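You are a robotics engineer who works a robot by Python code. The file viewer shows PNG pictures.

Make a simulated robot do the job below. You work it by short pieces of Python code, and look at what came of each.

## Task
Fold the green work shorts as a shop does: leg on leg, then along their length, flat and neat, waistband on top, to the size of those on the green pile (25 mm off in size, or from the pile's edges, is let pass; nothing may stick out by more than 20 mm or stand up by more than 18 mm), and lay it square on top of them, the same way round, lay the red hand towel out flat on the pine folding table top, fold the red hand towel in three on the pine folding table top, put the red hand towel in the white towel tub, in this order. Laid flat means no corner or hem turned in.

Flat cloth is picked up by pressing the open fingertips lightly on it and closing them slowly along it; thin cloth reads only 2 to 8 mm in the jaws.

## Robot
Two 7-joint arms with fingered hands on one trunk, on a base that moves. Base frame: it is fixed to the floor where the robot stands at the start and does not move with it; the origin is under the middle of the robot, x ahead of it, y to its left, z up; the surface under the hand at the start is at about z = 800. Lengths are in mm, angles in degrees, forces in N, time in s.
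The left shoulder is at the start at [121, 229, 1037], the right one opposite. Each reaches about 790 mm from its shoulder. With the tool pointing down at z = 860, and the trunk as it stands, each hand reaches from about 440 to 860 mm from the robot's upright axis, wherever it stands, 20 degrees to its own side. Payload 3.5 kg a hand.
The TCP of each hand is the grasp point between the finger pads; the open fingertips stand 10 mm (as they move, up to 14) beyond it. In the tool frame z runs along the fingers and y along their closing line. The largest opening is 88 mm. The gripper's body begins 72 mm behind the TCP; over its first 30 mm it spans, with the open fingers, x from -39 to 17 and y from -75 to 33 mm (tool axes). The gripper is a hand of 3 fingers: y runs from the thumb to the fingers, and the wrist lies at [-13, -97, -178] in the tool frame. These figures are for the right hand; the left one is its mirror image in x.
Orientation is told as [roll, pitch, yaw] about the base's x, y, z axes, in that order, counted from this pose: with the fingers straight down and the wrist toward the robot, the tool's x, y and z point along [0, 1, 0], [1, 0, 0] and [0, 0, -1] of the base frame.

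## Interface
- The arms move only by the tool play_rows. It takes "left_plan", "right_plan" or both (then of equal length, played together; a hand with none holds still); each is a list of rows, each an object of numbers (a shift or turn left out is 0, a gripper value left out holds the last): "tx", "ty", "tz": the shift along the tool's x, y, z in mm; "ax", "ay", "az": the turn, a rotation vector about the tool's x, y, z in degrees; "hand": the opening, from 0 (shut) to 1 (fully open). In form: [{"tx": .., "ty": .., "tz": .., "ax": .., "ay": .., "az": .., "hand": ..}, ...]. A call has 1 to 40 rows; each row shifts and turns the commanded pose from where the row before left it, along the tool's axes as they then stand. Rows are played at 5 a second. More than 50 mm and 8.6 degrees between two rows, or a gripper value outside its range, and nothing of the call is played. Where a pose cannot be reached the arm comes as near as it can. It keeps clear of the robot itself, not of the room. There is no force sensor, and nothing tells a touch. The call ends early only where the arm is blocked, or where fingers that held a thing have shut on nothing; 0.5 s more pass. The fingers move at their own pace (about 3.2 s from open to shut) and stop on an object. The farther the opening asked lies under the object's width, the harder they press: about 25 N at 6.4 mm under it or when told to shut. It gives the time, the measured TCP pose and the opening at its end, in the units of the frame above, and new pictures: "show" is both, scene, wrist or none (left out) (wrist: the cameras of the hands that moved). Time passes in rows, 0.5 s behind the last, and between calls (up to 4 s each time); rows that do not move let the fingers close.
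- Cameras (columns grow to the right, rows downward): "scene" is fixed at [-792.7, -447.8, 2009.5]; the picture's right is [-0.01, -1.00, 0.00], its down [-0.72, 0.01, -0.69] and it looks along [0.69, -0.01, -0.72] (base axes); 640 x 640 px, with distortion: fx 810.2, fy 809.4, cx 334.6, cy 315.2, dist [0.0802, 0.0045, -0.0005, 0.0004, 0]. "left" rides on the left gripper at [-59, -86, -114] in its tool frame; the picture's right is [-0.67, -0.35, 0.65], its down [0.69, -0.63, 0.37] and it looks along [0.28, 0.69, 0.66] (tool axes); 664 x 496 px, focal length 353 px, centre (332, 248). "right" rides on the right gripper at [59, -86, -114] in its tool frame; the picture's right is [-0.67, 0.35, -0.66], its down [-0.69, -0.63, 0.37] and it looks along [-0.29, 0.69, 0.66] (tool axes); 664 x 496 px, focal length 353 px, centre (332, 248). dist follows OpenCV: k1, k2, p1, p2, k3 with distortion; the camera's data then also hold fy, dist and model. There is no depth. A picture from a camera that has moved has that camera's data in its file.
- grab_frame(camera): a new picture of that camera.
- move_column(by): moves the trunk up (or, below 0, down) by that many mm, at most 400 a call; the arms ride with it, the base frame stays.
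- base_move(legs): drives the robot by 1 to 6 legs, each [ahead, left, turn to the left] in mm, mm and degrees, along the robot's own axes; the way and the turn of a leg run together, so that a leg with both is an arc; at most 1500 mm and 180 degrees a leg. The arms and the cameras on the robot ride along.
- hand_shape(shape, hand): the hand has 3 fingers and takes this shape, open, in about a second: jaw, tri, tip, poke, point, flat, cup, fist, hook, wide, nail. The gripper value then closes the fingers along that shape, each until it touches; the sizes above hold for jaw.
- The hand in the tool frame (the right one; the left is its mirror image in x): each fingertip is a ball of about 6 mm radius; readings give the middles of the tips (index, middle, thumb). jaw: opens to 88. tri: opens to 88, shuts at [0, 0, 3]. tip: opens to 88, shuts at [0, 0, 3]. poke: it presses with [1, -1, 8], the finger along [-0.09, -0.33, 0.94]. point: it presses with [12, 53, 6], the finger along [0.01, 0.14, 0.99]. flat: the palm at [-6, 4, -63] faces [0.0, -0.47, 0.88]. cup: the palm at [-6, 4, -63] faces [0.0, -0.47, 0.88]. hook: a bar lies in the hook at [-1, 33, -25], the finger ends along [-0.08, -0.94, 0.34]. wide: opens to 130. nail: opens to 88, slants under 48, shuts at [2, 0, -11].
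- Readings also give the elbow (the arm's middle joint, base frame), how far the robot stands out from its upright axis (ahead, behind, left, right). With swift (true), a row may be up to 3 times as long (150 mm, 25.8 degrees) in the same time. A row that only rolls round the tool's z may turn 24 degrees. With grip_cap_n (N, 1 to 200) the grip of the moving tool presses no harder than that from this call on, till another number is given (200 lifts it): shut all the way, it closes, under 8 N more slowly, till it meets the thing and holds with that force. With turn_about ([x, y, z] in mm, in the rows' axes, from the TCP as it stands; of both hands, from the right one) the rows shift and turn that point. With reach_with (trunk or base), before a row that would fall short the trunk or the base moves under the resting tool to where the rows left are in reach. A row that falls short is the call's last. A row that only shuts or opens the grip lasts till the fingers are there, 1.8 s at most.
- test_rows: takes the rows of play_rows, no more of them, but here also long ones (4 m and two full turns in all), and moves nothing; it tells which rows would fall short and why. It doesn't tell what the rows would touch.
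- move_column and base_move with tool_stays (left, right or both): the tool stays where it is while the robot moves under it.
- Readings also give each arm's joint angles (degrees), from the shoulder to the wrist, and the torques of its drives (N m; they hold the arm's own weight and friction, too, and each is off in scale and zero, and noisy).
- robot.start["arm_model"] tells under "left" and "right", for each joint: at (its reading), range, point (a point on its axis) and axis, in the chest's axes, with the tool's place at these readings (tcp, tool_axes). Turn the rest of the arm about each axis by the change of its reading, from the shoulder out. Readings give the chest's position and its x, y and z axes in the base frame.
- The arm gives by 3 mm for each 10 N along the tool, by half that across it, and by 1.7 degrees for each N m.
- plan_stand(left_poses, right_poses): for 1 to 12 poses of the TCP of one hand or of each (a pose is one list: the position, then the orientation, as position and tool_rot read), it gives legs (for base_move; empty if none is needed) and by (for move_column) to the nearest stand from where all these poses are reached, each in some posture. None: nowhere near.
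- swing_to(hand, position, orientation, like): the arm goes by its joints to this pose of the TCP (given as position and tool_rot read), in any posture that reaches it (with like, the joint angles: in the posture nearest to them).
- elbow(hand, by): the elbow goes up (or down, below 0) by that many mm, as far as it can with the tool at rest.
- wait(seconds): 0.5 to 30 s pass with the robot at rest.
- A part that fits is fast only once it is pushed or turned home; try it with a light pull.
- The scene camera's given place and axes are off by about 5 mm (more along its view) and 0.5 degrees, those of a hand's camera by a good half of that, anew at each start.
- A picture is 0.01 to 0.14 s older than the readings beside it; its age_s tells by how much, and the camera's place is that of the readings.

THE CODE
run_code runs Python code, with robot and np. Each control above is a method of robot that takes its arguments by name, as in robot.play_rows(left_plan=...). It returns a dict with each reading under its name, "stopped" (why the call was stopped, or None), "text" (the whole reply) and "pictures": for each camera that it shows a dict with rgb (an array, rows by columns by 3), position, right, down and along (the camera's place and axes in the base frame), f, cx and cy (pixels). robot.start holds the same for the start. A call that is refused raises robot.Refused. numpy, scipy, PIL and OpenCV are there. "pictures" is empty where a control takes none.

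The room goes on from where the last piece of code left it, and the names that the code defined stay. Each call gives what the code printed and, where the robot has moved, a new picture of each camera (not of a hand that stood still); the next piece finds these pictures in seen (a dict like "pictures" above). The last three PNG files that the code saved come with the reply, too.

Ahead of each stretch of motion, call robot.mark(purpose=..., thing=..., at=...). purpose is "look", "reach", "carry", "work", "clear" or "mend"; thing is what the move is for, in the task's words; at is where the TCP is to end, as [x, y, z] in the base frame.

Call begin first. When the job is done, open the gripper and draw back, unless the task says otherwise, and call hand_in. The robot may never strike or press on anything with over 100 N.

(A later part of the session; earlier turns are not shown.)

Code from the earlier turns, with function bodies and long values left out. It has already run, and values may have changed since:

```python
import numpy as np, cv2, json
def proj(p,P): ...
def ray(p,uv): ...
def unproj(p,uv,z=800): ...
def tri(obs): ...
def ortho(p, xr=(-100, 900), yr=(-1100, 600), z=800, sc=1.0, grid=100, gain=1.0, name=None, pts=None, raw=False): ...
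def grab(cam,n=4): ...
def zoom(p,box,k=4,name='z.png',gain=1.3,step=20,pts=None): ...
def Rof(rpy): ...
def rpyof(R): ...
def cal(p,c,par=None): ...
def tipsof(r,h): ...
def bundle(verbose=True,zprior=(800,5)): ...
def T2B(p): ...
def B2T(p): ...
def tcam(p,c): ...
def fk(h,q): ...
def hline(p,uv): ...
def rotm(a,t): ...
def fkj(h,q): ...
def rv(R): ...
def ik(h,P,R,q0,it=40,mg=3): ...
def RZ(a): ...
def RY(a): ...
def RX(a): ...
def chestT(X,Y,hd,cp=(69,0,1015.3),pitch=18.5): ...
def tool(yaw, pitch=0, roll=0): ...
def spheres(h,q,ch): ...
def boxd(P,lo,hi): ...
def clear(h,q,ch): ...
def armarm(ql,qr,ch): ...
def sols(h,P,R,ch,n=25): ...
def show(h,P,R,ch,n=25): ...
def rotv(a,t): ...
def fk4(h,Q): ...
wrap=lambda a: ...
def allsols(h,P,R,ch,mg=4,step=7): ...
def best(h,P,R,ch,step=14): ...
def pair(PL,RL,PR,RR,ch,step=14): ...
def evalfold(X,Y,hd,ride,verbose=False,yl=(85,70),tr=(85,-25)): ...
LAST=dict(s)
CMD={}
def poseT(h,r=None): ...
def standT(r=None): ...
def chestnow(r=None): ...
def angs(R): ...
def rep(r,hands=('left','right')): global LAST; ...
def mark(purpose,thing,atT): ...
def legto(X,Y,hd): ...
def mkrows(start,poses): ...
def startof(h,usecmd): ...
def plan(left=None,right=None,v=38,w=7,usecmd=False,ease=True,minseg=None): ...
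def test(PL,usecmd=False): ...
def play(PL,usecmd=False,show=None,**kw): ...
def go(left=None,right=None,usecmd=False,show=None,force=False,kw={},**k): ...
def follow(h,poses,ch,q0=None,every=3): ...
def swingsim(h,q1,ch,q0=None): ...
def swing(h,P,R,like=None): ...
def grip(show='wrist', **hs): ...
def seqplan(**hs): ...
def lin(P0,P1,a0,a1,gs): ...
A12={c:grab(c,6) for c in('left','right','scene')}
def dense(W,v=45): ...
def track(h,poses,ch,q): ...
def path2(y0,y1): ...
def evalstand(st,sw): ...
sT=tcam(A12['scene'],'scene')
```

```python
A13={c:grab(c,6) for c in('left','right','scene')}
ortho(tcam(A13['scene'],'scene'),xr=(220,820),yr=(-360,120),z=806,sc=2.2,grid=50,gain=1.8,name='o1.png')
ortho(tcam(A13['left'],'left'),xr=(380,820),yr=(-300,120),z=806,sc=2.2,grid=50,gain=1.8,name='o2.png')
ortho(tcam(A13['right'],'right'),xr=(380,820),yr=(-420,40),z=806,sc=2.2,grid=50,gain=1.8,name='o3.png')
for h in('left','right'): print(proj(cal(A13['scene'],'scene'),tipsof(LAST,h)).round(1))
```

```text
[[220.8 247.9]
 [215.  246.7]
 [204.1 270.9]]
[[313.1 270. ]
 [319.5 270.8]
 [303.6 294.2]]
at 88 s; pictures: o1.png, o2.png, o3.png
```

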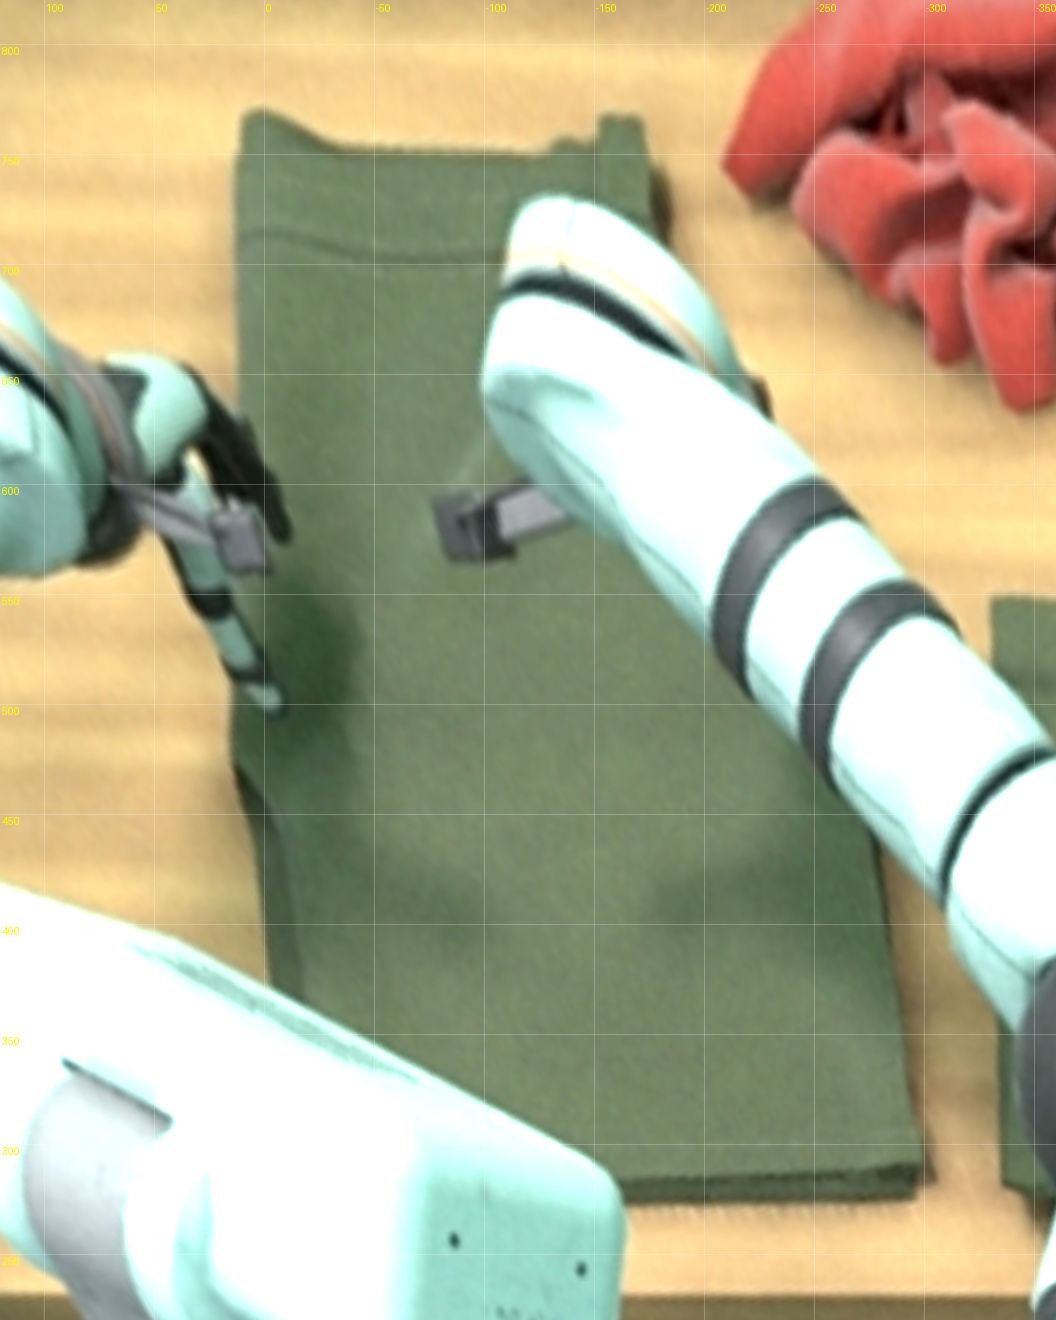

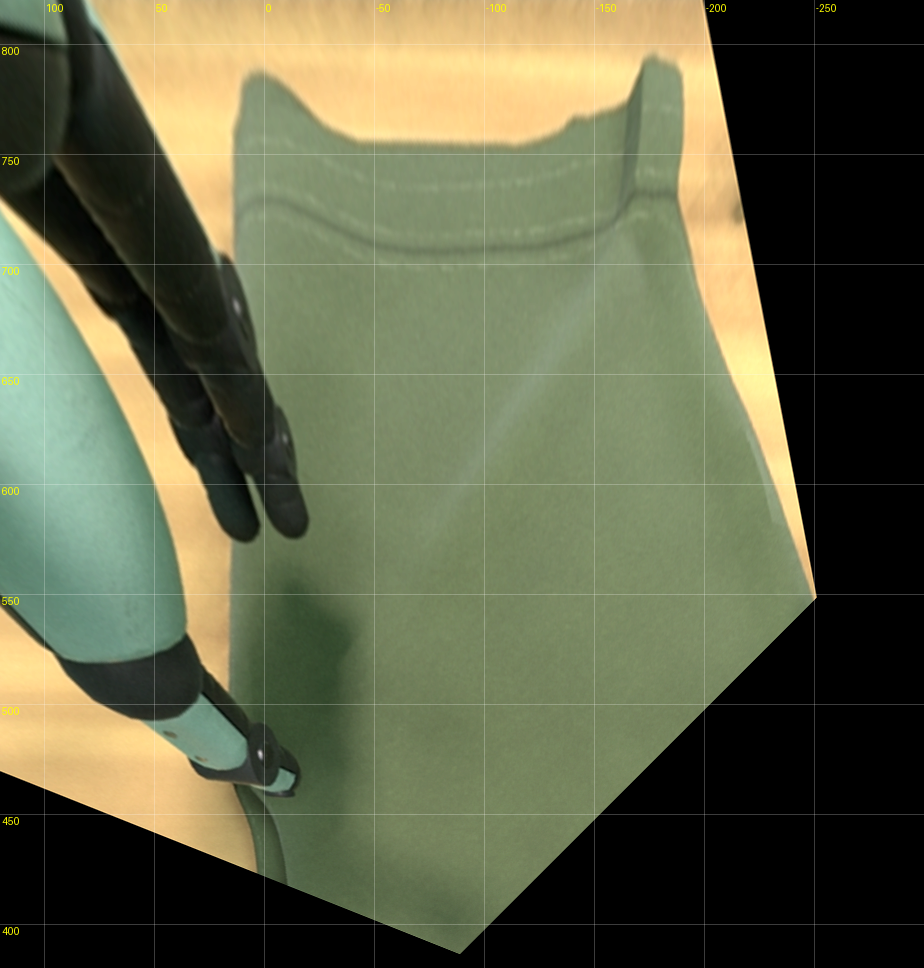

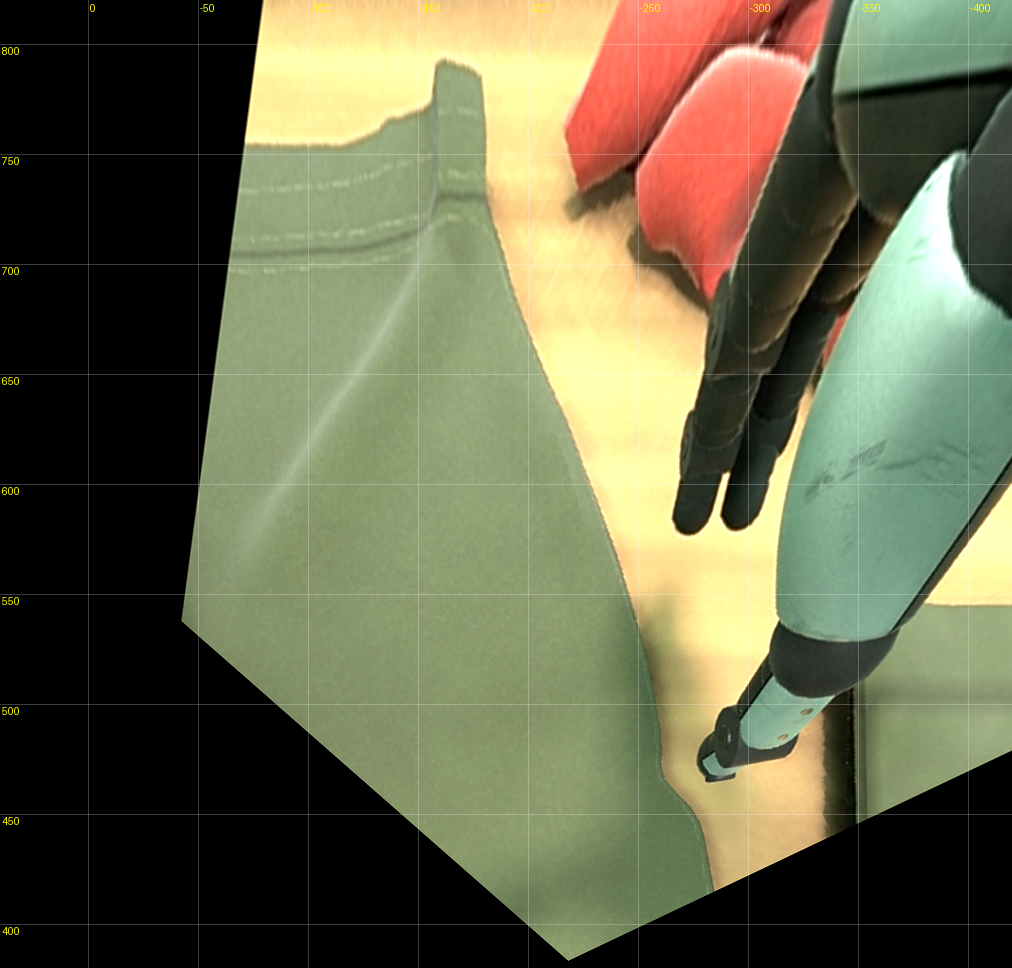

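```python
mark('reach','green work shorts',[478,-128,811])
r=go(left=[([478,-27,835],tool(0,0)),([478,-25,811],tool(0,0))],right=[([478,-234,835],tool(0,0)),([478,-232,811.5],tool(0,0))],v=14,show='wrist')
for h in('left','right'): print(h,LAST[h+'_fingertips'],B2T(tipsof(LAST,h)).round(1),LAST[h+'_joint torques'])
```

```text
test: ['every row is in reach']
t 90.2 stopped: None stand [-222.  -198.9  -11.3] chest z 1015.7 out [760.0, 260.0, 540.0, 310.0]
  left [477.3 -25.1 813.3] ypr [0.1 0.1 0.1] w 60.1 elb [182. 198. 992.] q [76, 73, -53, 98, 78, -83, 83] tipz [2.7, 2.5, 2.5]
  right [ 477.7 -232.7  813. ] ypr [ 0.1 -0.1  0.1] w 61.2 elb [ 158. -432.  981.] q [102, 11, -61, 49, 70, -81, 73] tipz [4.2, 3.3, 3.6]
  >> ["left joints allow a turn about the tool's z of: [120.0, -70.0]", "right joints allow a turn about the tool's z of: [30.0, -50.0]"]
   err left [-0.7 -0.1  2.3]
   err right [-0.3 -0.7  1.5]
left [[-5.0, 36.4, 2.7], [8.0, 35.9, 2.5], [-0.1, -35.8, 2.5]] [[513.7 -30.  810.7]
 [513.2 -17.  810.9]
 [441.5 -25.3 810.7]] [10.2, 6.13, 3.68, -0.72, 0.36, -0.08, -0.18]
right [[5.7, 36.2, 4.2], [-8.9, 35.6, 3.3], [0.4, -37.4, 3.6]] [[ 513.9 -226.9  808.7]
 [ 513.4 -241.5  809.6]
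 [ 440.3 -232.4  809.5]] [13.88, 2.96, 2.98, 0.74, 0.09, -0.07, 0.07]
at 90 s; pictures: scene, right, left
```

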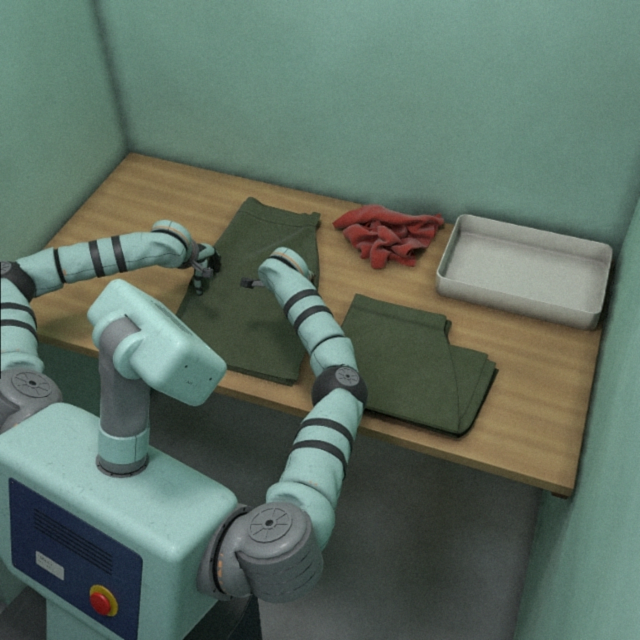

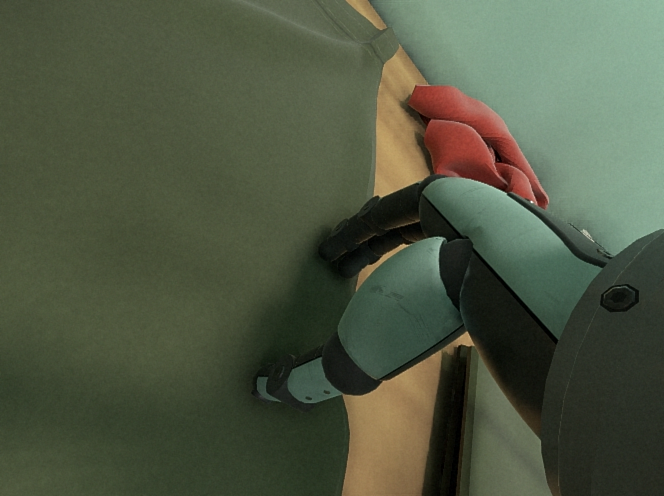

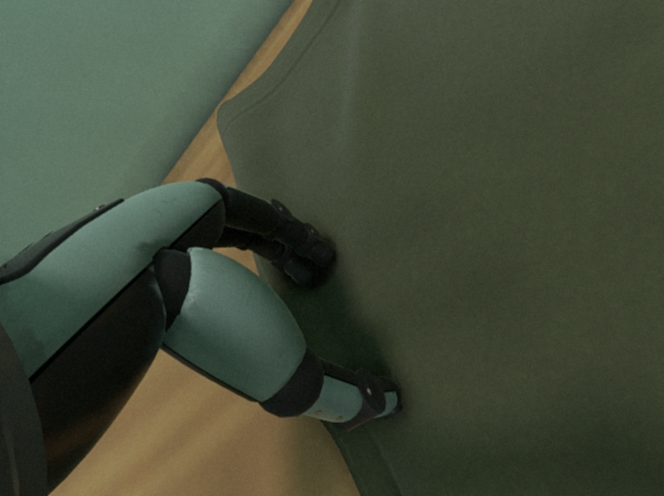

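```python
mark('work','green work shorts',[478,-128,810])
seq=[.68,.63,.58,.53,.48,.43,.38,.33,.28,.23,.18,.13,.06,0,0]
def pinchrows(seq,dz): return [dict(tz=dz if i==0 else 0,hand=g) for i,g in enumerate(seq)]
r=rep(robot.play_rows(left_plan=pinchrows(seq,1.5),right_plan=pinchrows(seq,2.5),show='both'));CMD.clear()
for h in('left','right'): print(h,LAST[h+'_fingertips'],B2T(tipsof(LAST,h)).round(1),LAST[h+'_joint torques'])
```

```text
t 97.6 stopped: None stand [-222.1 -198.9  -11.3] chest z 1015.6 out [740.0, 260.0, 540.0, 310.0]
  left [477.9 -24.6 813.2] ypr [0.2 0.2 0.1] w 10.8 elb [183. 199. 992.] q [76, 72, -53, 98, 78, -82, 83] tipz [1.4, 1.6, 0.2]
  right [ 477.9 -233.1  812.1] ypr [0.  0.2 0.1] w 10.4 elb [ 158. -432.  980.] q [102, 10, -61, 49, 70, -81, 73] tipz [2.0, 3.2, -0.1]
  >> ["left joints allow a turn about the tool's z of: [120.0, -70.0]", "right joints allow a turn about the tool's z of: [30.0, -50.0]"]
left [[-12.4, 8.9, 1.4], [9.2, 11.8, 1.6], [-2.8, -6.0, 0.2]] [[486.9 -37.  811.8]
 [489.7 -15.4 811.7]
 [471.9 -27.5 813. ]] [8.28, 5.61, 2.77, 0.16, 0.74, 0.15, -0.19]
right [[11.5, 9.5, 2.0], [-7.8, 11.0, 3.2], [3.0, -5.2, -0.1]] [[ 487.4 -221.6  810.2]
 [ 488.9 -240.9  808.9]
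 [ 472.7 -230.1  812.2]] [12.41, 1.18, 2.55, 0.87, 0.55, 0.03, 0.12]
at 98 s; pictures: scene, right, left
```

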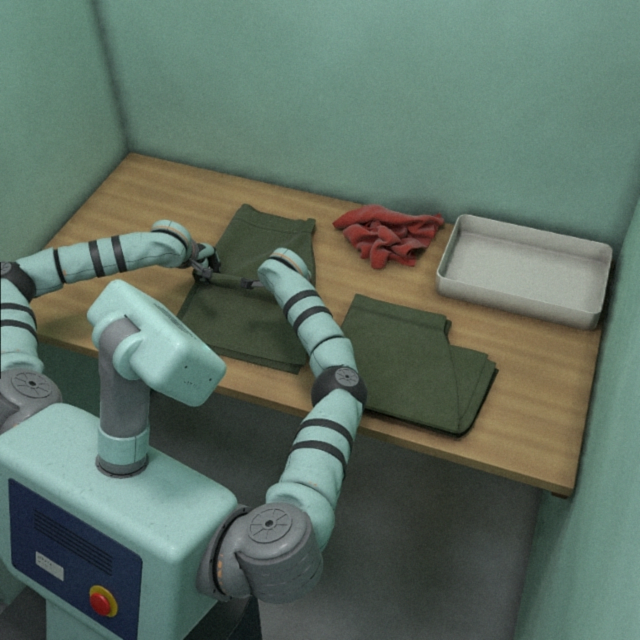

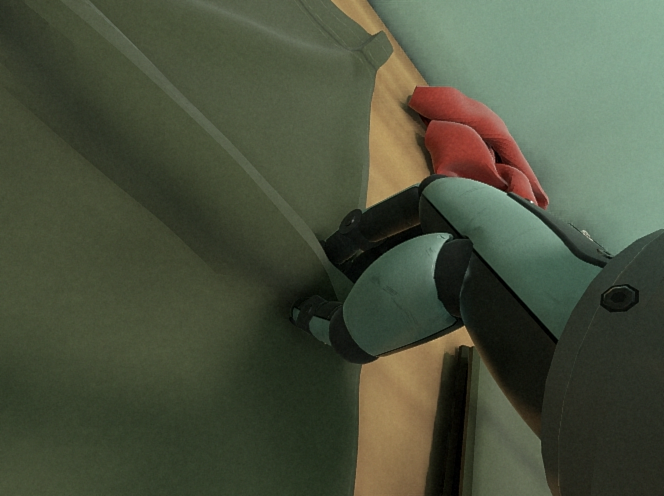

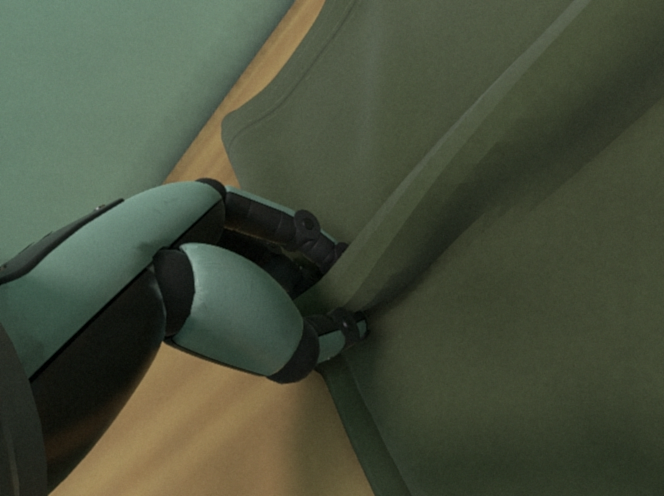

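```python
A14={c:grab(c,4) for c in('scene',)}
ortho(tcam(A14['scene'],'scene'),xr=(220,820),yr=(-360,120),z=806,sc=2,grid=50,gain=1.8,name='o1.png')
ch=chestnow()
def W2(y0,y1): return [([480,y0,870],tool(0,0)),([485,y0,980],tool(0,15)),([495,y0,1105],tool(0,30)),([555,y1,1125],tool(0,40)),([490,y1,1035],tool(0,45)),([285,y1,848],tool(0,50))]
PL=plan(left=W2(-25,-376),right=W2(-233,-584),v=45)
follow('left',PL['left'],ch,every=2);follow('right',PL['right'],ch,every=2);test(PL)
```

```text
0 [478. -25. 829.] [ 78.  72. -53.  97.  81. -84.  82.] 0 [186. 198. 996.] [120.  73. 201.]
2 [481. -25. 890.] [ 83.  75. -51.  98.  86. -89.  82.] 0 [ 186.  199. 1020.] [119. 133. 200.]
4 [484. -25. 956.] [ 87.  78. -48. 102.  83. -91.  85.] 0 [ 179.  206. 1041.] [112. 187. 202.]
6 [ 488.  -25. 1030.] [ 92.  79. -46. 103.  82. -93.  84.] 0 [ 178.  205. 1062.] [113. 207. 200.]
8 [ 493.  -25. 1099.] [ 98.  78. -43. 101.  79. -94.  82.] 0 [ 180.  197. 1078.] [121. 223. 197.]
10 [ 502.  -43. 1111.] [ 99.  75. -44. 100.  74. -94.  83.] 0 [ 191.  184. 1077.] [134. 220. 191.]
12 [ 515. -111. 1116.] [105.  64. -48.  94.  69. -99.  88.] 0 [ 223.  129. 1078.] [189. 217. 168.]
14 [ 530. -205. 1121.] [ 111.   48.  -52.   82.   61. -100.   91.] 0 [ 245.   45. 1085.] [273. 217. 135.]
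16 [ 544. -297. 1123.] [118.  32. -57.  62.  53. -93.  90.] 0 [ 240.  -48. 1097.] [311. 227.  98.]
18 [ 553. -362. 1125.] [124.  17. -61.  38.  47. -81.  86.] 0 [ 210. -126. 1109.] [303. 242.  68.]
20 [ 550. -376. 1118.] [124.  15. -63.  37.  45. -80.  89.] 0 [ 207. -136. 1104.] [307. 239.  64.]
22 [ 506. -376. 1055.] [114.  22. -64.  66.  42. -99. 107.] 0 [ 236.  -93. 1057.] [311. 197.  81.]
24 [ 461. -376. 1002.] [ 106.   22.  -64.   80.   40. -112.  118.] 0 [ 242.  -80. 1016.] [311. 156.  89.]
26 [ 415. -376.  955.] [  98.   20.  -65.   90.   39. -125.  127.] 0 [238. -79. 971.] [310. 111.  95.]
28 [ 366. -376.  910.] [  90.   16.  -66.   96.   36. -137.  134.] 0 [224. -83. 922.] [309.  62.  95.]
30 [ 314. -376.  869.] [  81.   10.  -69.  100.   31. -147.  139.] 0 [198. -91. 871.] [308.  20.  87.]
32 [ 285. -376.  848.] [  76.    7.  -71.  101.   28. -152.  142.] 0 [180. -95. 846.] [307.  12.  80.]
0 [ 478. -233.  829.] [103.  11. -60.  48.  71. -82.  72.] 0 [ 160. -428.  988.] [329.  73.  74.]
2 [ 481. -233.  890.] [108.  13. -58.  50.  74. -87.  74.] 0 [ 162. -432. 1017.] [330. 133.  71.]
4 [ 484. -233.  956.] [111.  17. -57.  59.  71. -88.  79.] 0 [ 162. -449. 1041.] [330. 192.  74.]
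6 [ 488. -233. 1030.] [116.  19. -56.  61.  68. -88.  80.] 0 [ 159. -453. 1072.] [326. 222.  74.]
8 [ 493. -233. 1099.] [121.  20. -55.  59.  64. -86.  79.] 0 [ 153. -449. 1101.] [330. 251.  74.]
10 [ 502. -251. 1111.] [120.  23. -55.  61.  61. -83.  78.] 0 [ 153. -464. 1101.] [315. 251.  79.]
12 [ 515. -319. 1116.] [117.  32. -54.  66.  61. -78.  72.] 0 [ 148. -513. 1094.] [266. 246.  97.]
14 [ 530. -413. 1121.] [112.  41. -51.  66.  62. -69.  61.] 0 [ 132. -566. 1085.] [213. 242. 118.]
16 [ 544. -505. 1123.] [109.  48. -49.  60.  67. -58.  45.] 0 [ 116. -600. 1079.] [179. 243. 133.]
18 [ 553. -570. 1125.] [108.  50. -47.  52.  73. -50.  30.] 0 [ 109. -612. 1077.] [167. 244. 138.]
20 [ 550. -584. 1118.] [105.  53. -46.  55.  71. -47.  30.] 0 [ 102. -626. 1067.] [153. 238. 145.]
22 [ 506. -584. 1055.] [ 90.  63. -45.  80.  55. -43.  51.] 0 [  54. -682. 1021.] [ 97. 220. 175.]
24 [ 461. -584. 1002.] [ 76.  69. -39.  96.  41. -43.  65.] 0 [  12. -710.  986.] [ 69. 189. 194.]
26 [ 415. -584.  955.] [ 61.  72. -32. 108.  28. -43.  75.] 0 [ -32. -728.  957.] [ 51. 143. 208.]
28 [ 366. -584.  910.] [ 44.  73. -25. 117.  16. -43.  83.] 0 [ -80. -737.  929.] [ 42.  96. 218.]
30 [ 314. -584.  869.] [ 27.  71. -16. 125.   2. -41.  88.] 0 [-135. -736.  901.] [ 43.  67. 224.]
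32 [ 285. -584.  848.] [ 17.  69. -12. 128.  -6. -39.  90.] 0 [-168. -731.  886.] [ 48.  50. 225.]
test: ['every row is in reach']
at 98 s; pictures: scene, o1.png
```

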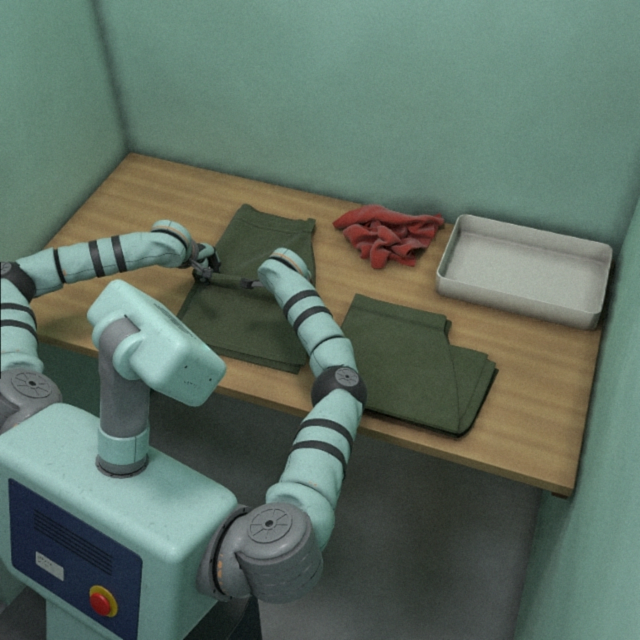

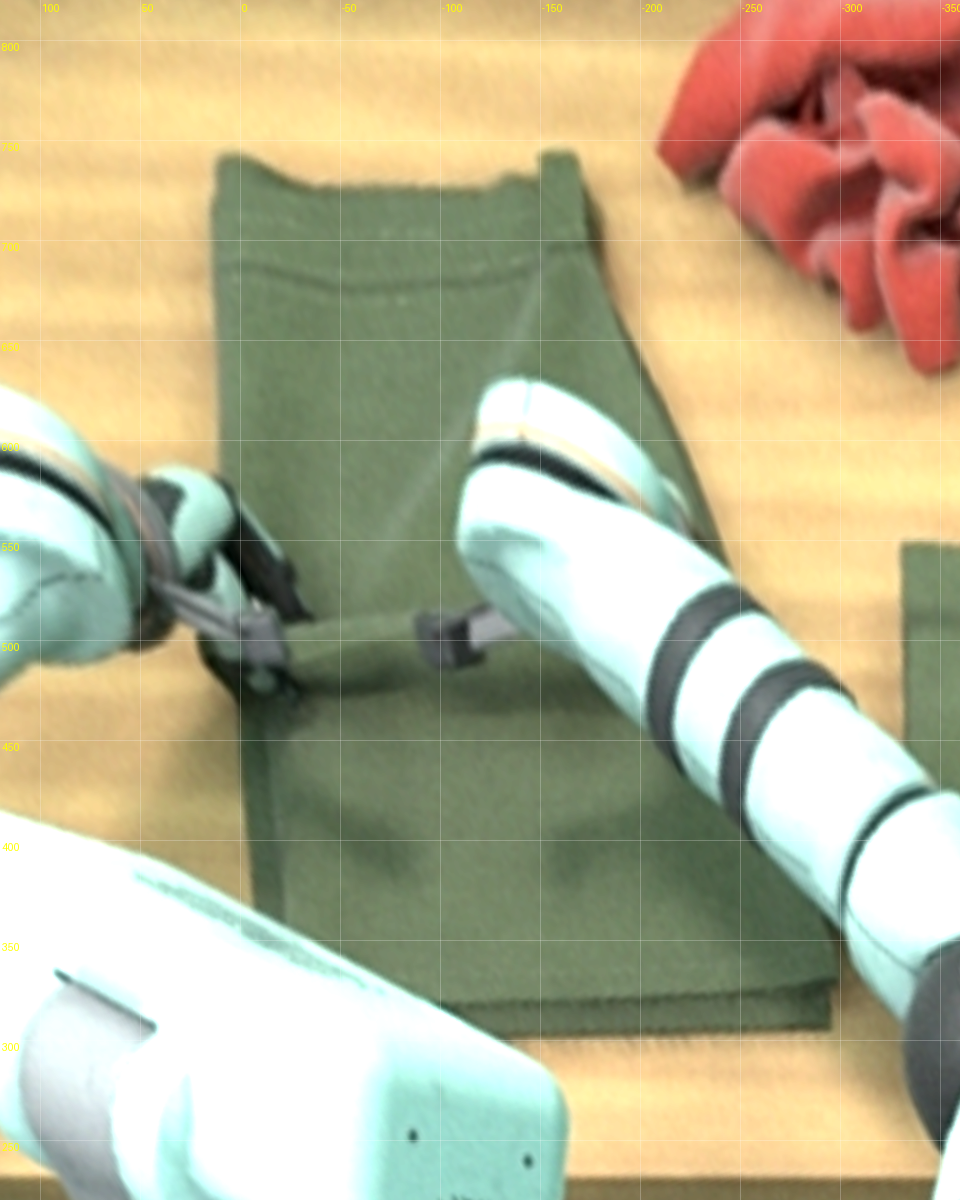

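```python
mark('work','green work shorts',[495,-129,1095])
def W2(y0): return [([480,y0,860],tool(0,0)),([485,y0,980],tool(0,12)),([495,y0,1095],tool(0,28))]
r=go(left=W2(-25),right=W2(-233),v=20,show='both')
```

```text
test: ['every row is in reach']
t 102.5 stopped: None stand [-222.1 -198.9  -11.3] chest z 1015.9 out [740.0, 260.0, 540.0, 300.0]
  left [ 495.6  -27.9 1091.1] ypr [-0.2 27.6 -0.2] w 7.9 elb [ 177.  197. 1076.] q [96, 79, -42, 101, 79, -94, 82] tipz [3.2, 2.7, 0.2]
  right [ 494.4 -234.7 1091.2] ypr [ 0.2 27.7 -0.2] w 7.6 elb [ 152. -454. 1099.] q [121, 21, -55, 61, 64, -86, 80] tipz [2.8, 3.1, 0.3]
  >> ["left joints allow a turn about the tool's z of: [130.0, -60.0]", "right joints allow a turn about the tool's z of: [30.0, -70.0]"]
   err left [ 0.6 -2.9 -3.9]
   err right [-0.6 -1.7 -3.8]
at 103 s; pictures: scene, right, left
```

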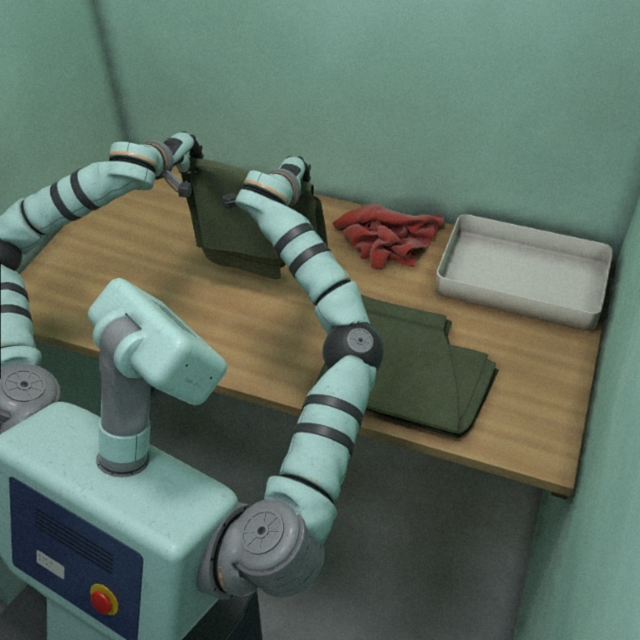

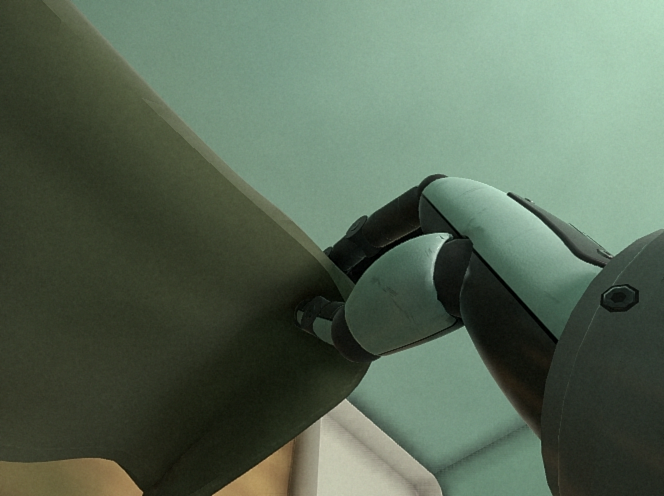

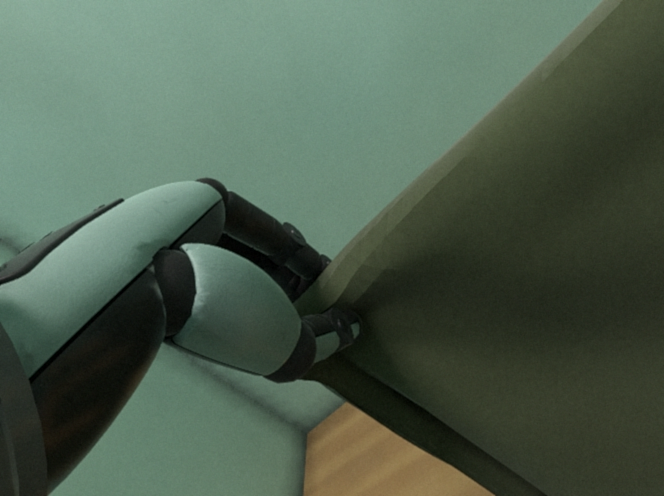

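```python
A15={c:grab(c,6) for c in('scene','right','left')}
sT=tcam(A15['scene'],'scene')
pts=proj(sT,[[505,y,z] for y in(13,-180) for z in(1091,840)]+[[490,y,912] for y in(-15,-295)])
zoom(A15['scene'],(160,130,360,310),6,'z1.png',2.4,step=0,pts=pts)
zoom(A15['right'],(0,250,440,496),3,'z2.png',2.6,step=0)
```

```text
at 105 s; pictures: z1.png, z2.png
```

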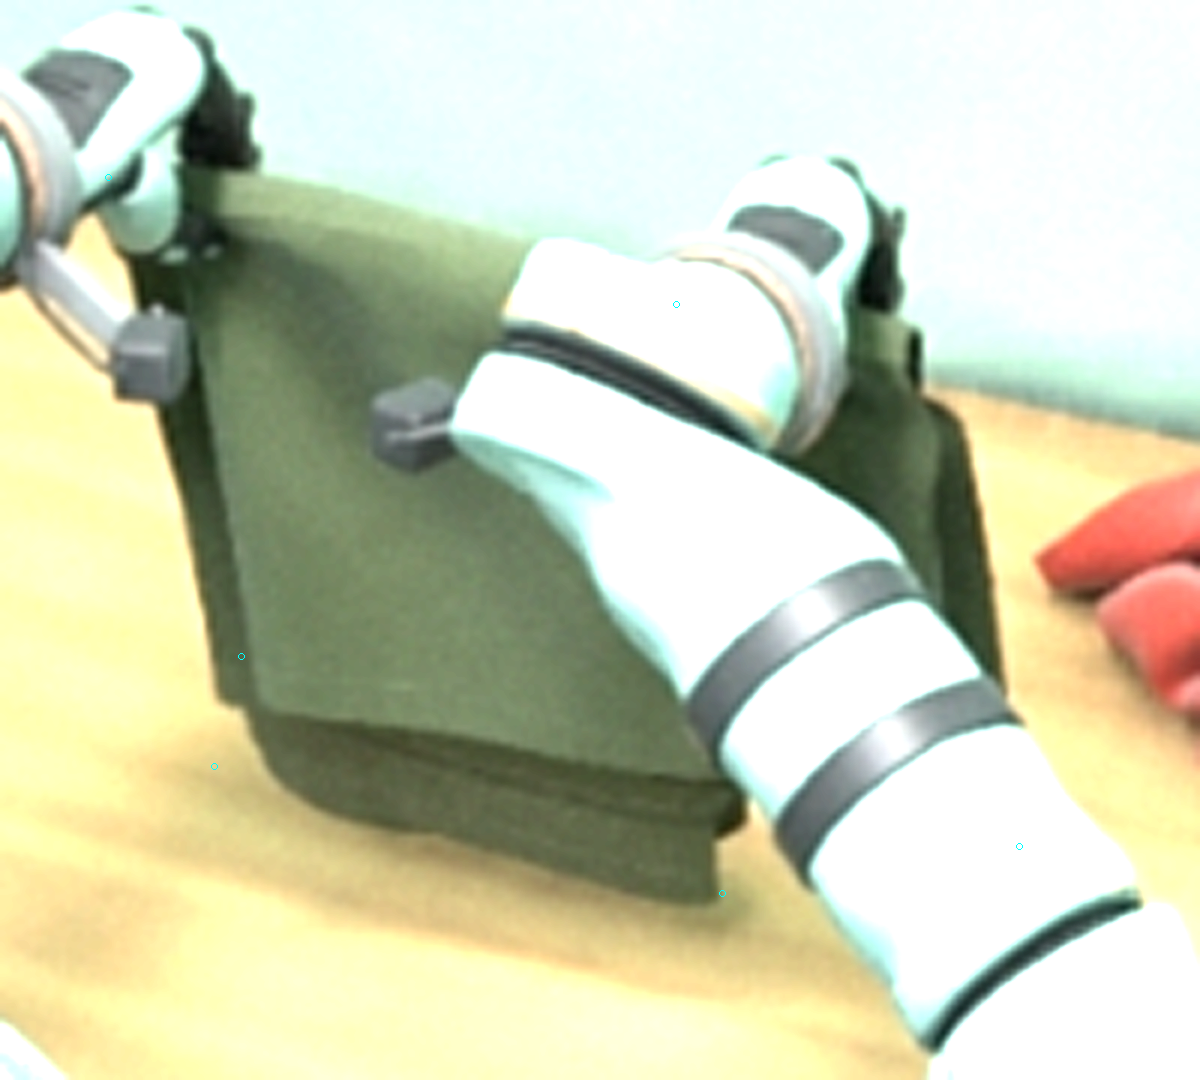

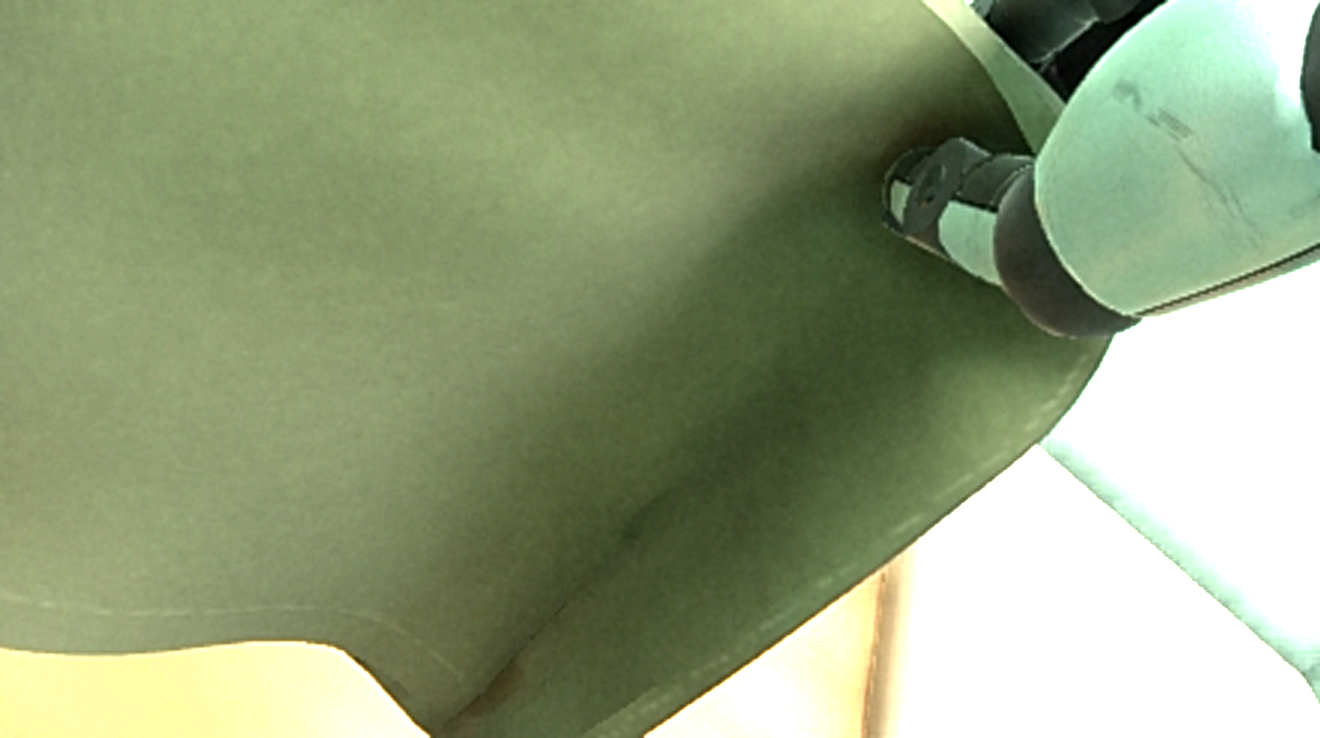

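```python
mark('carry','green work shorts',[430,-481,965])
def W3(y0,y1): return [([515,y0+(y1-y0)*.3,1103],tool(0,32)),([552,y1+(y0-y1)*.08,1100],tool(0,38)),([553,y1,1085],tool(0,39)),([535,y1,1062],tool(0,40)),([478,y1,1005],tool(0,43)),([425,y1,962],tool(0,45))]
r=go(left=W3(-28,-377),right=W3(-235,-585),v=24,show='both',minseg=[1,1,2,2,1,1])
```

```text
test: ['every row is in reach']
t 110.8 stopped: None stand [-222.1 -198.9  -11.3] chest z 1016.3 out [730.0, 260.0, 300.0, 560.0]
  left [ 426.  -378.5  961.7] ypr [-0.4 45.2  0.6] w 7.6 elb [237. -80. 978.] q [99, 20, -63, 88, 39, -123, 123] tipz [3.9, 3.0, -0.5]
  right [ 423.4 -586.8  961.8] ypr [-0.4 45.2  0.1] w 7.6 elb [ -25. -728.  964.] q [64, 72, -33, 106, 34, -46, 72] tipz [2.8, 3.1, 0.3]
  >> ["left joints allow a turn about the tool's z of: [170.0, -50.0]", "right joints allow a turn about the tool's z of: [120.0, -30.0]"]
   err left [ 1.  -1.5 -0.3]
   err right [-1.6 -1.8 -0.2]
at 111 s; pictures: scene, right, left
```

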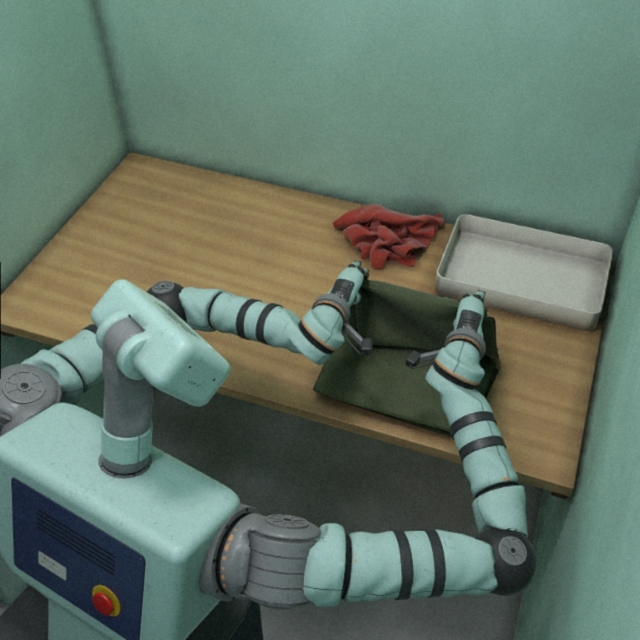

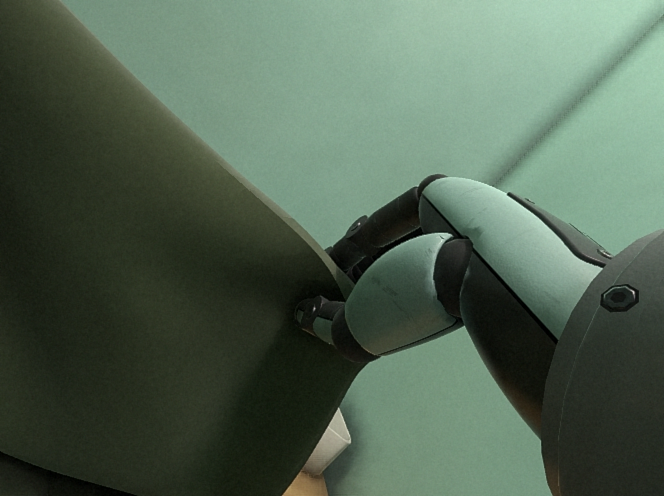

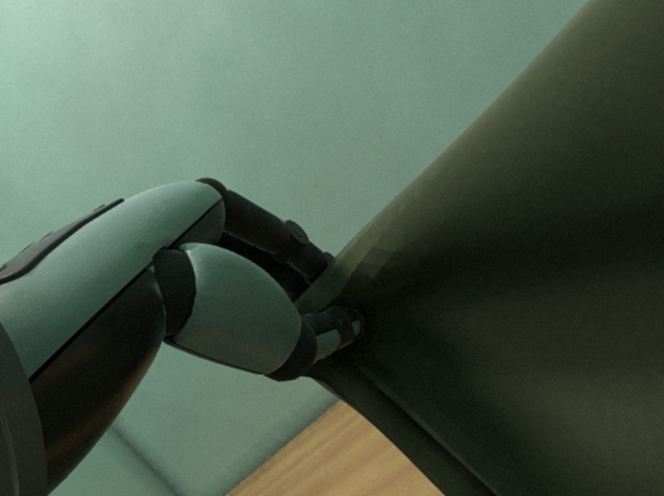

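```python
A16={c:grab(c,6) for c in('scene','right','left')}
zoom(A16['scene'],(310,250,520,440),6,'z1.png',2.8,step=0)
zoom(A16['right'],(0,250,440,496),3,'z2.png',3.2,step=0)
zoom(A16['left'],(260,250,664,496),3,'z3.png',3.4,step=0)
```

```text
at 111 s; pictures: z1.png, z2.png, z3.png
```

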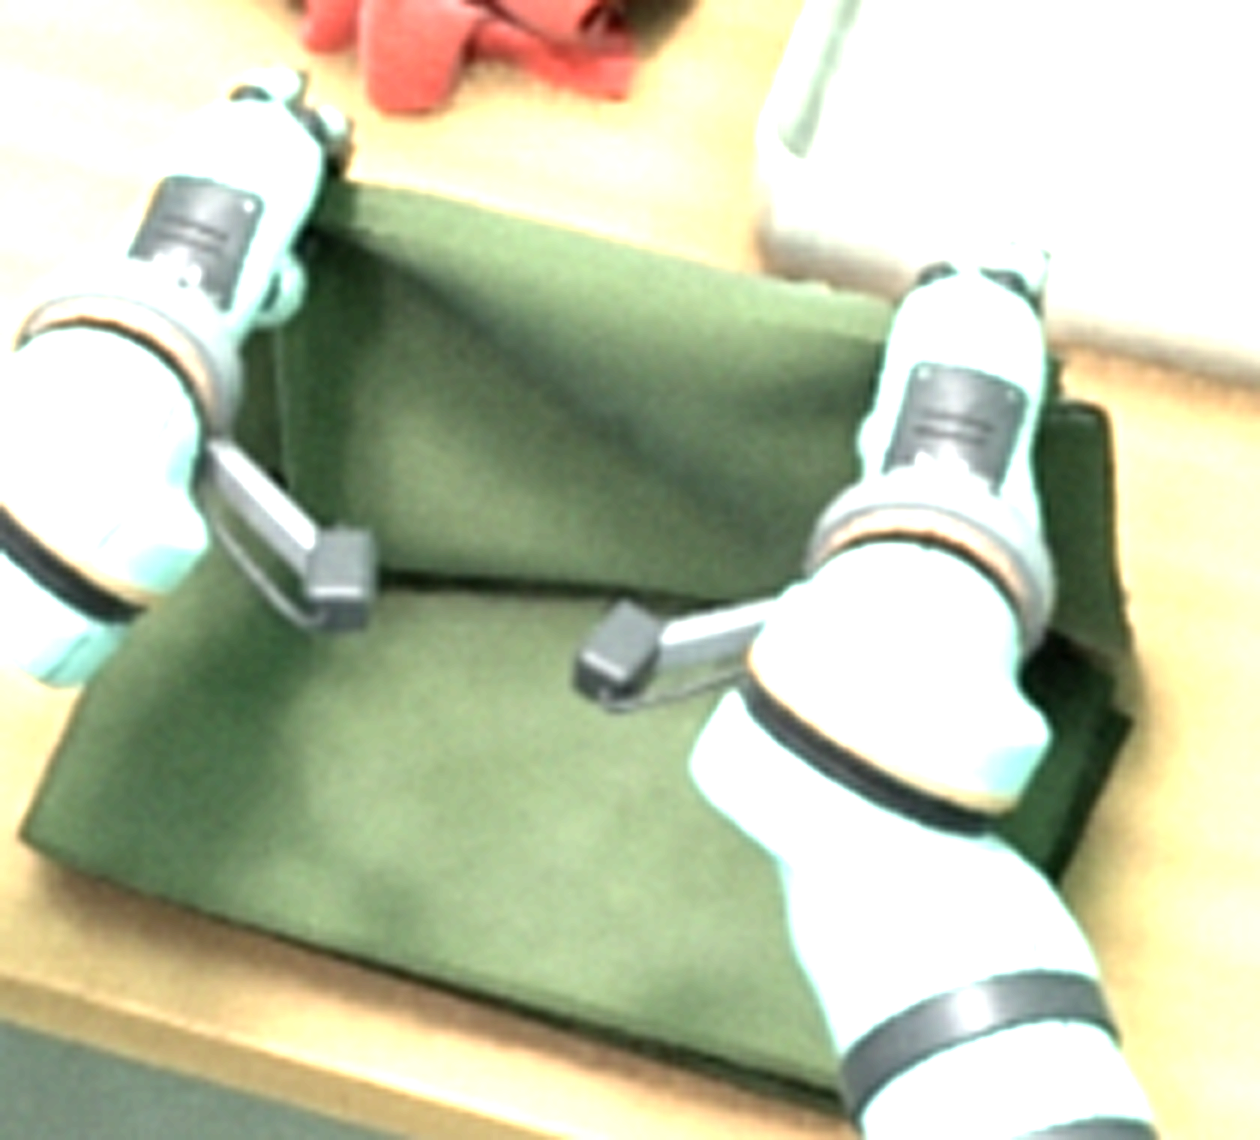

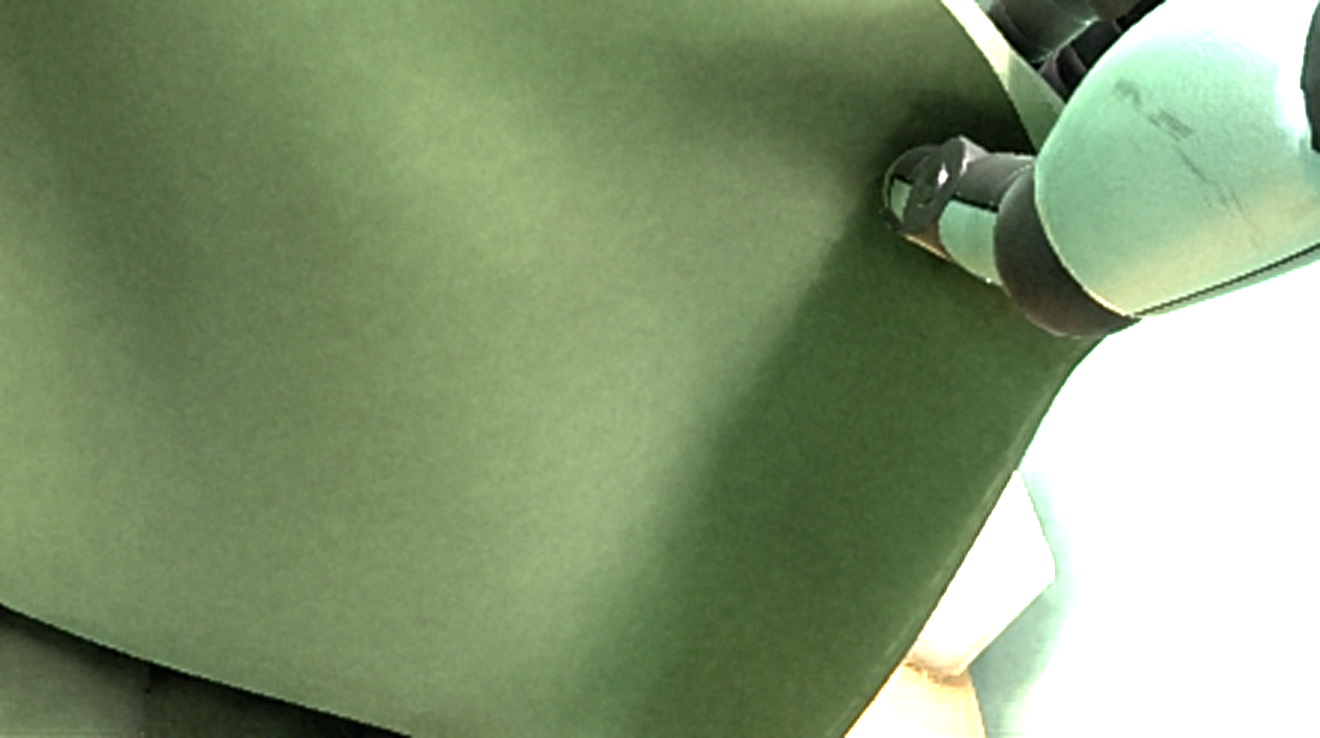

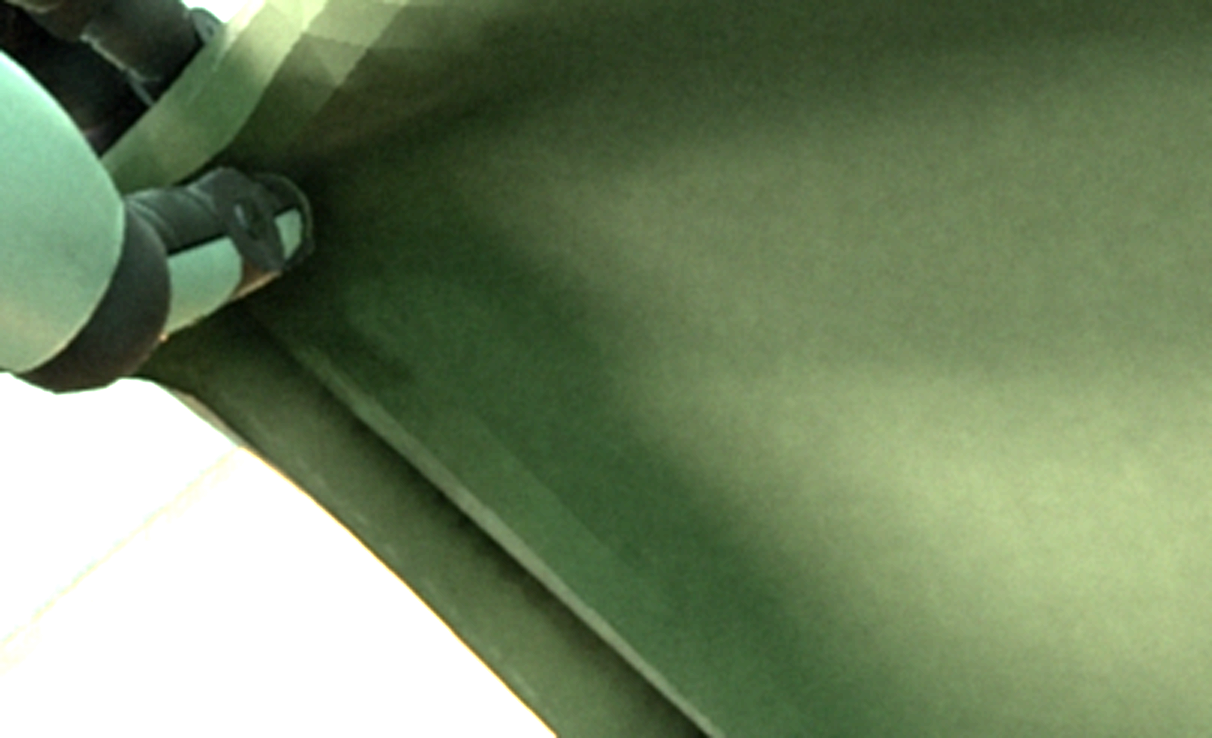

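```python
mark('carry','green work shorts',[296,-481,851])
def W4(y1): return [([355,y1,900],tool(0,48)),([296,y1,851],tool(0,50))]
r=go(left=W4(-377),right=W4(-585),v=20,show='both')
A17={c:grab(c,5) for c in('scene',)}
PILE=[[(531,-338),(531,-528),(460,-552),(460,-628),(262,-616),(262,-338),(531,-338)]]
ortho(tcam(A17['scene'],'scene'),xr=(200,620),yr=(-720,-280),z=829,sc=2.8,grid=20,gain=1.9,name='o1.png',pts=PILE)
```

```text
test: ['every row is in reach']
t 113.8 stopped: None stand [-222.  -198.9  -11.3] chest z 1015.7 out [610.0, 260.0, 300.0, 590.0]
  left [ 295.3 -377.4  850.9] ypr [ 0.4 49.8 -0.1] w 7.2 elb [182. -94. 850.] q [77, 8, -69, 102, 28, -150, 140] tipz [3.9, 3.0, -0.5]
  right [ 296.1 -584.8  850.9] ypr [ 0.  49.7  0.4] w 7.6 elb [-158. -734.  885.] q [20, 69, -13, 128, -2, -40, 88] tipz [2.8, 3.1, 0.3]
  >> ["left joints allow a turn about the tool's z of: [130.0, -40.0]", "right joints allow a turn about the tool's z of: [90.0, -250.0]"]
   err left [-0.7 -0.4 -0.1]
   err right [ 0.1  0.2 -0.1]
at 114 s; pictures: scene, right, left, o1.png
```

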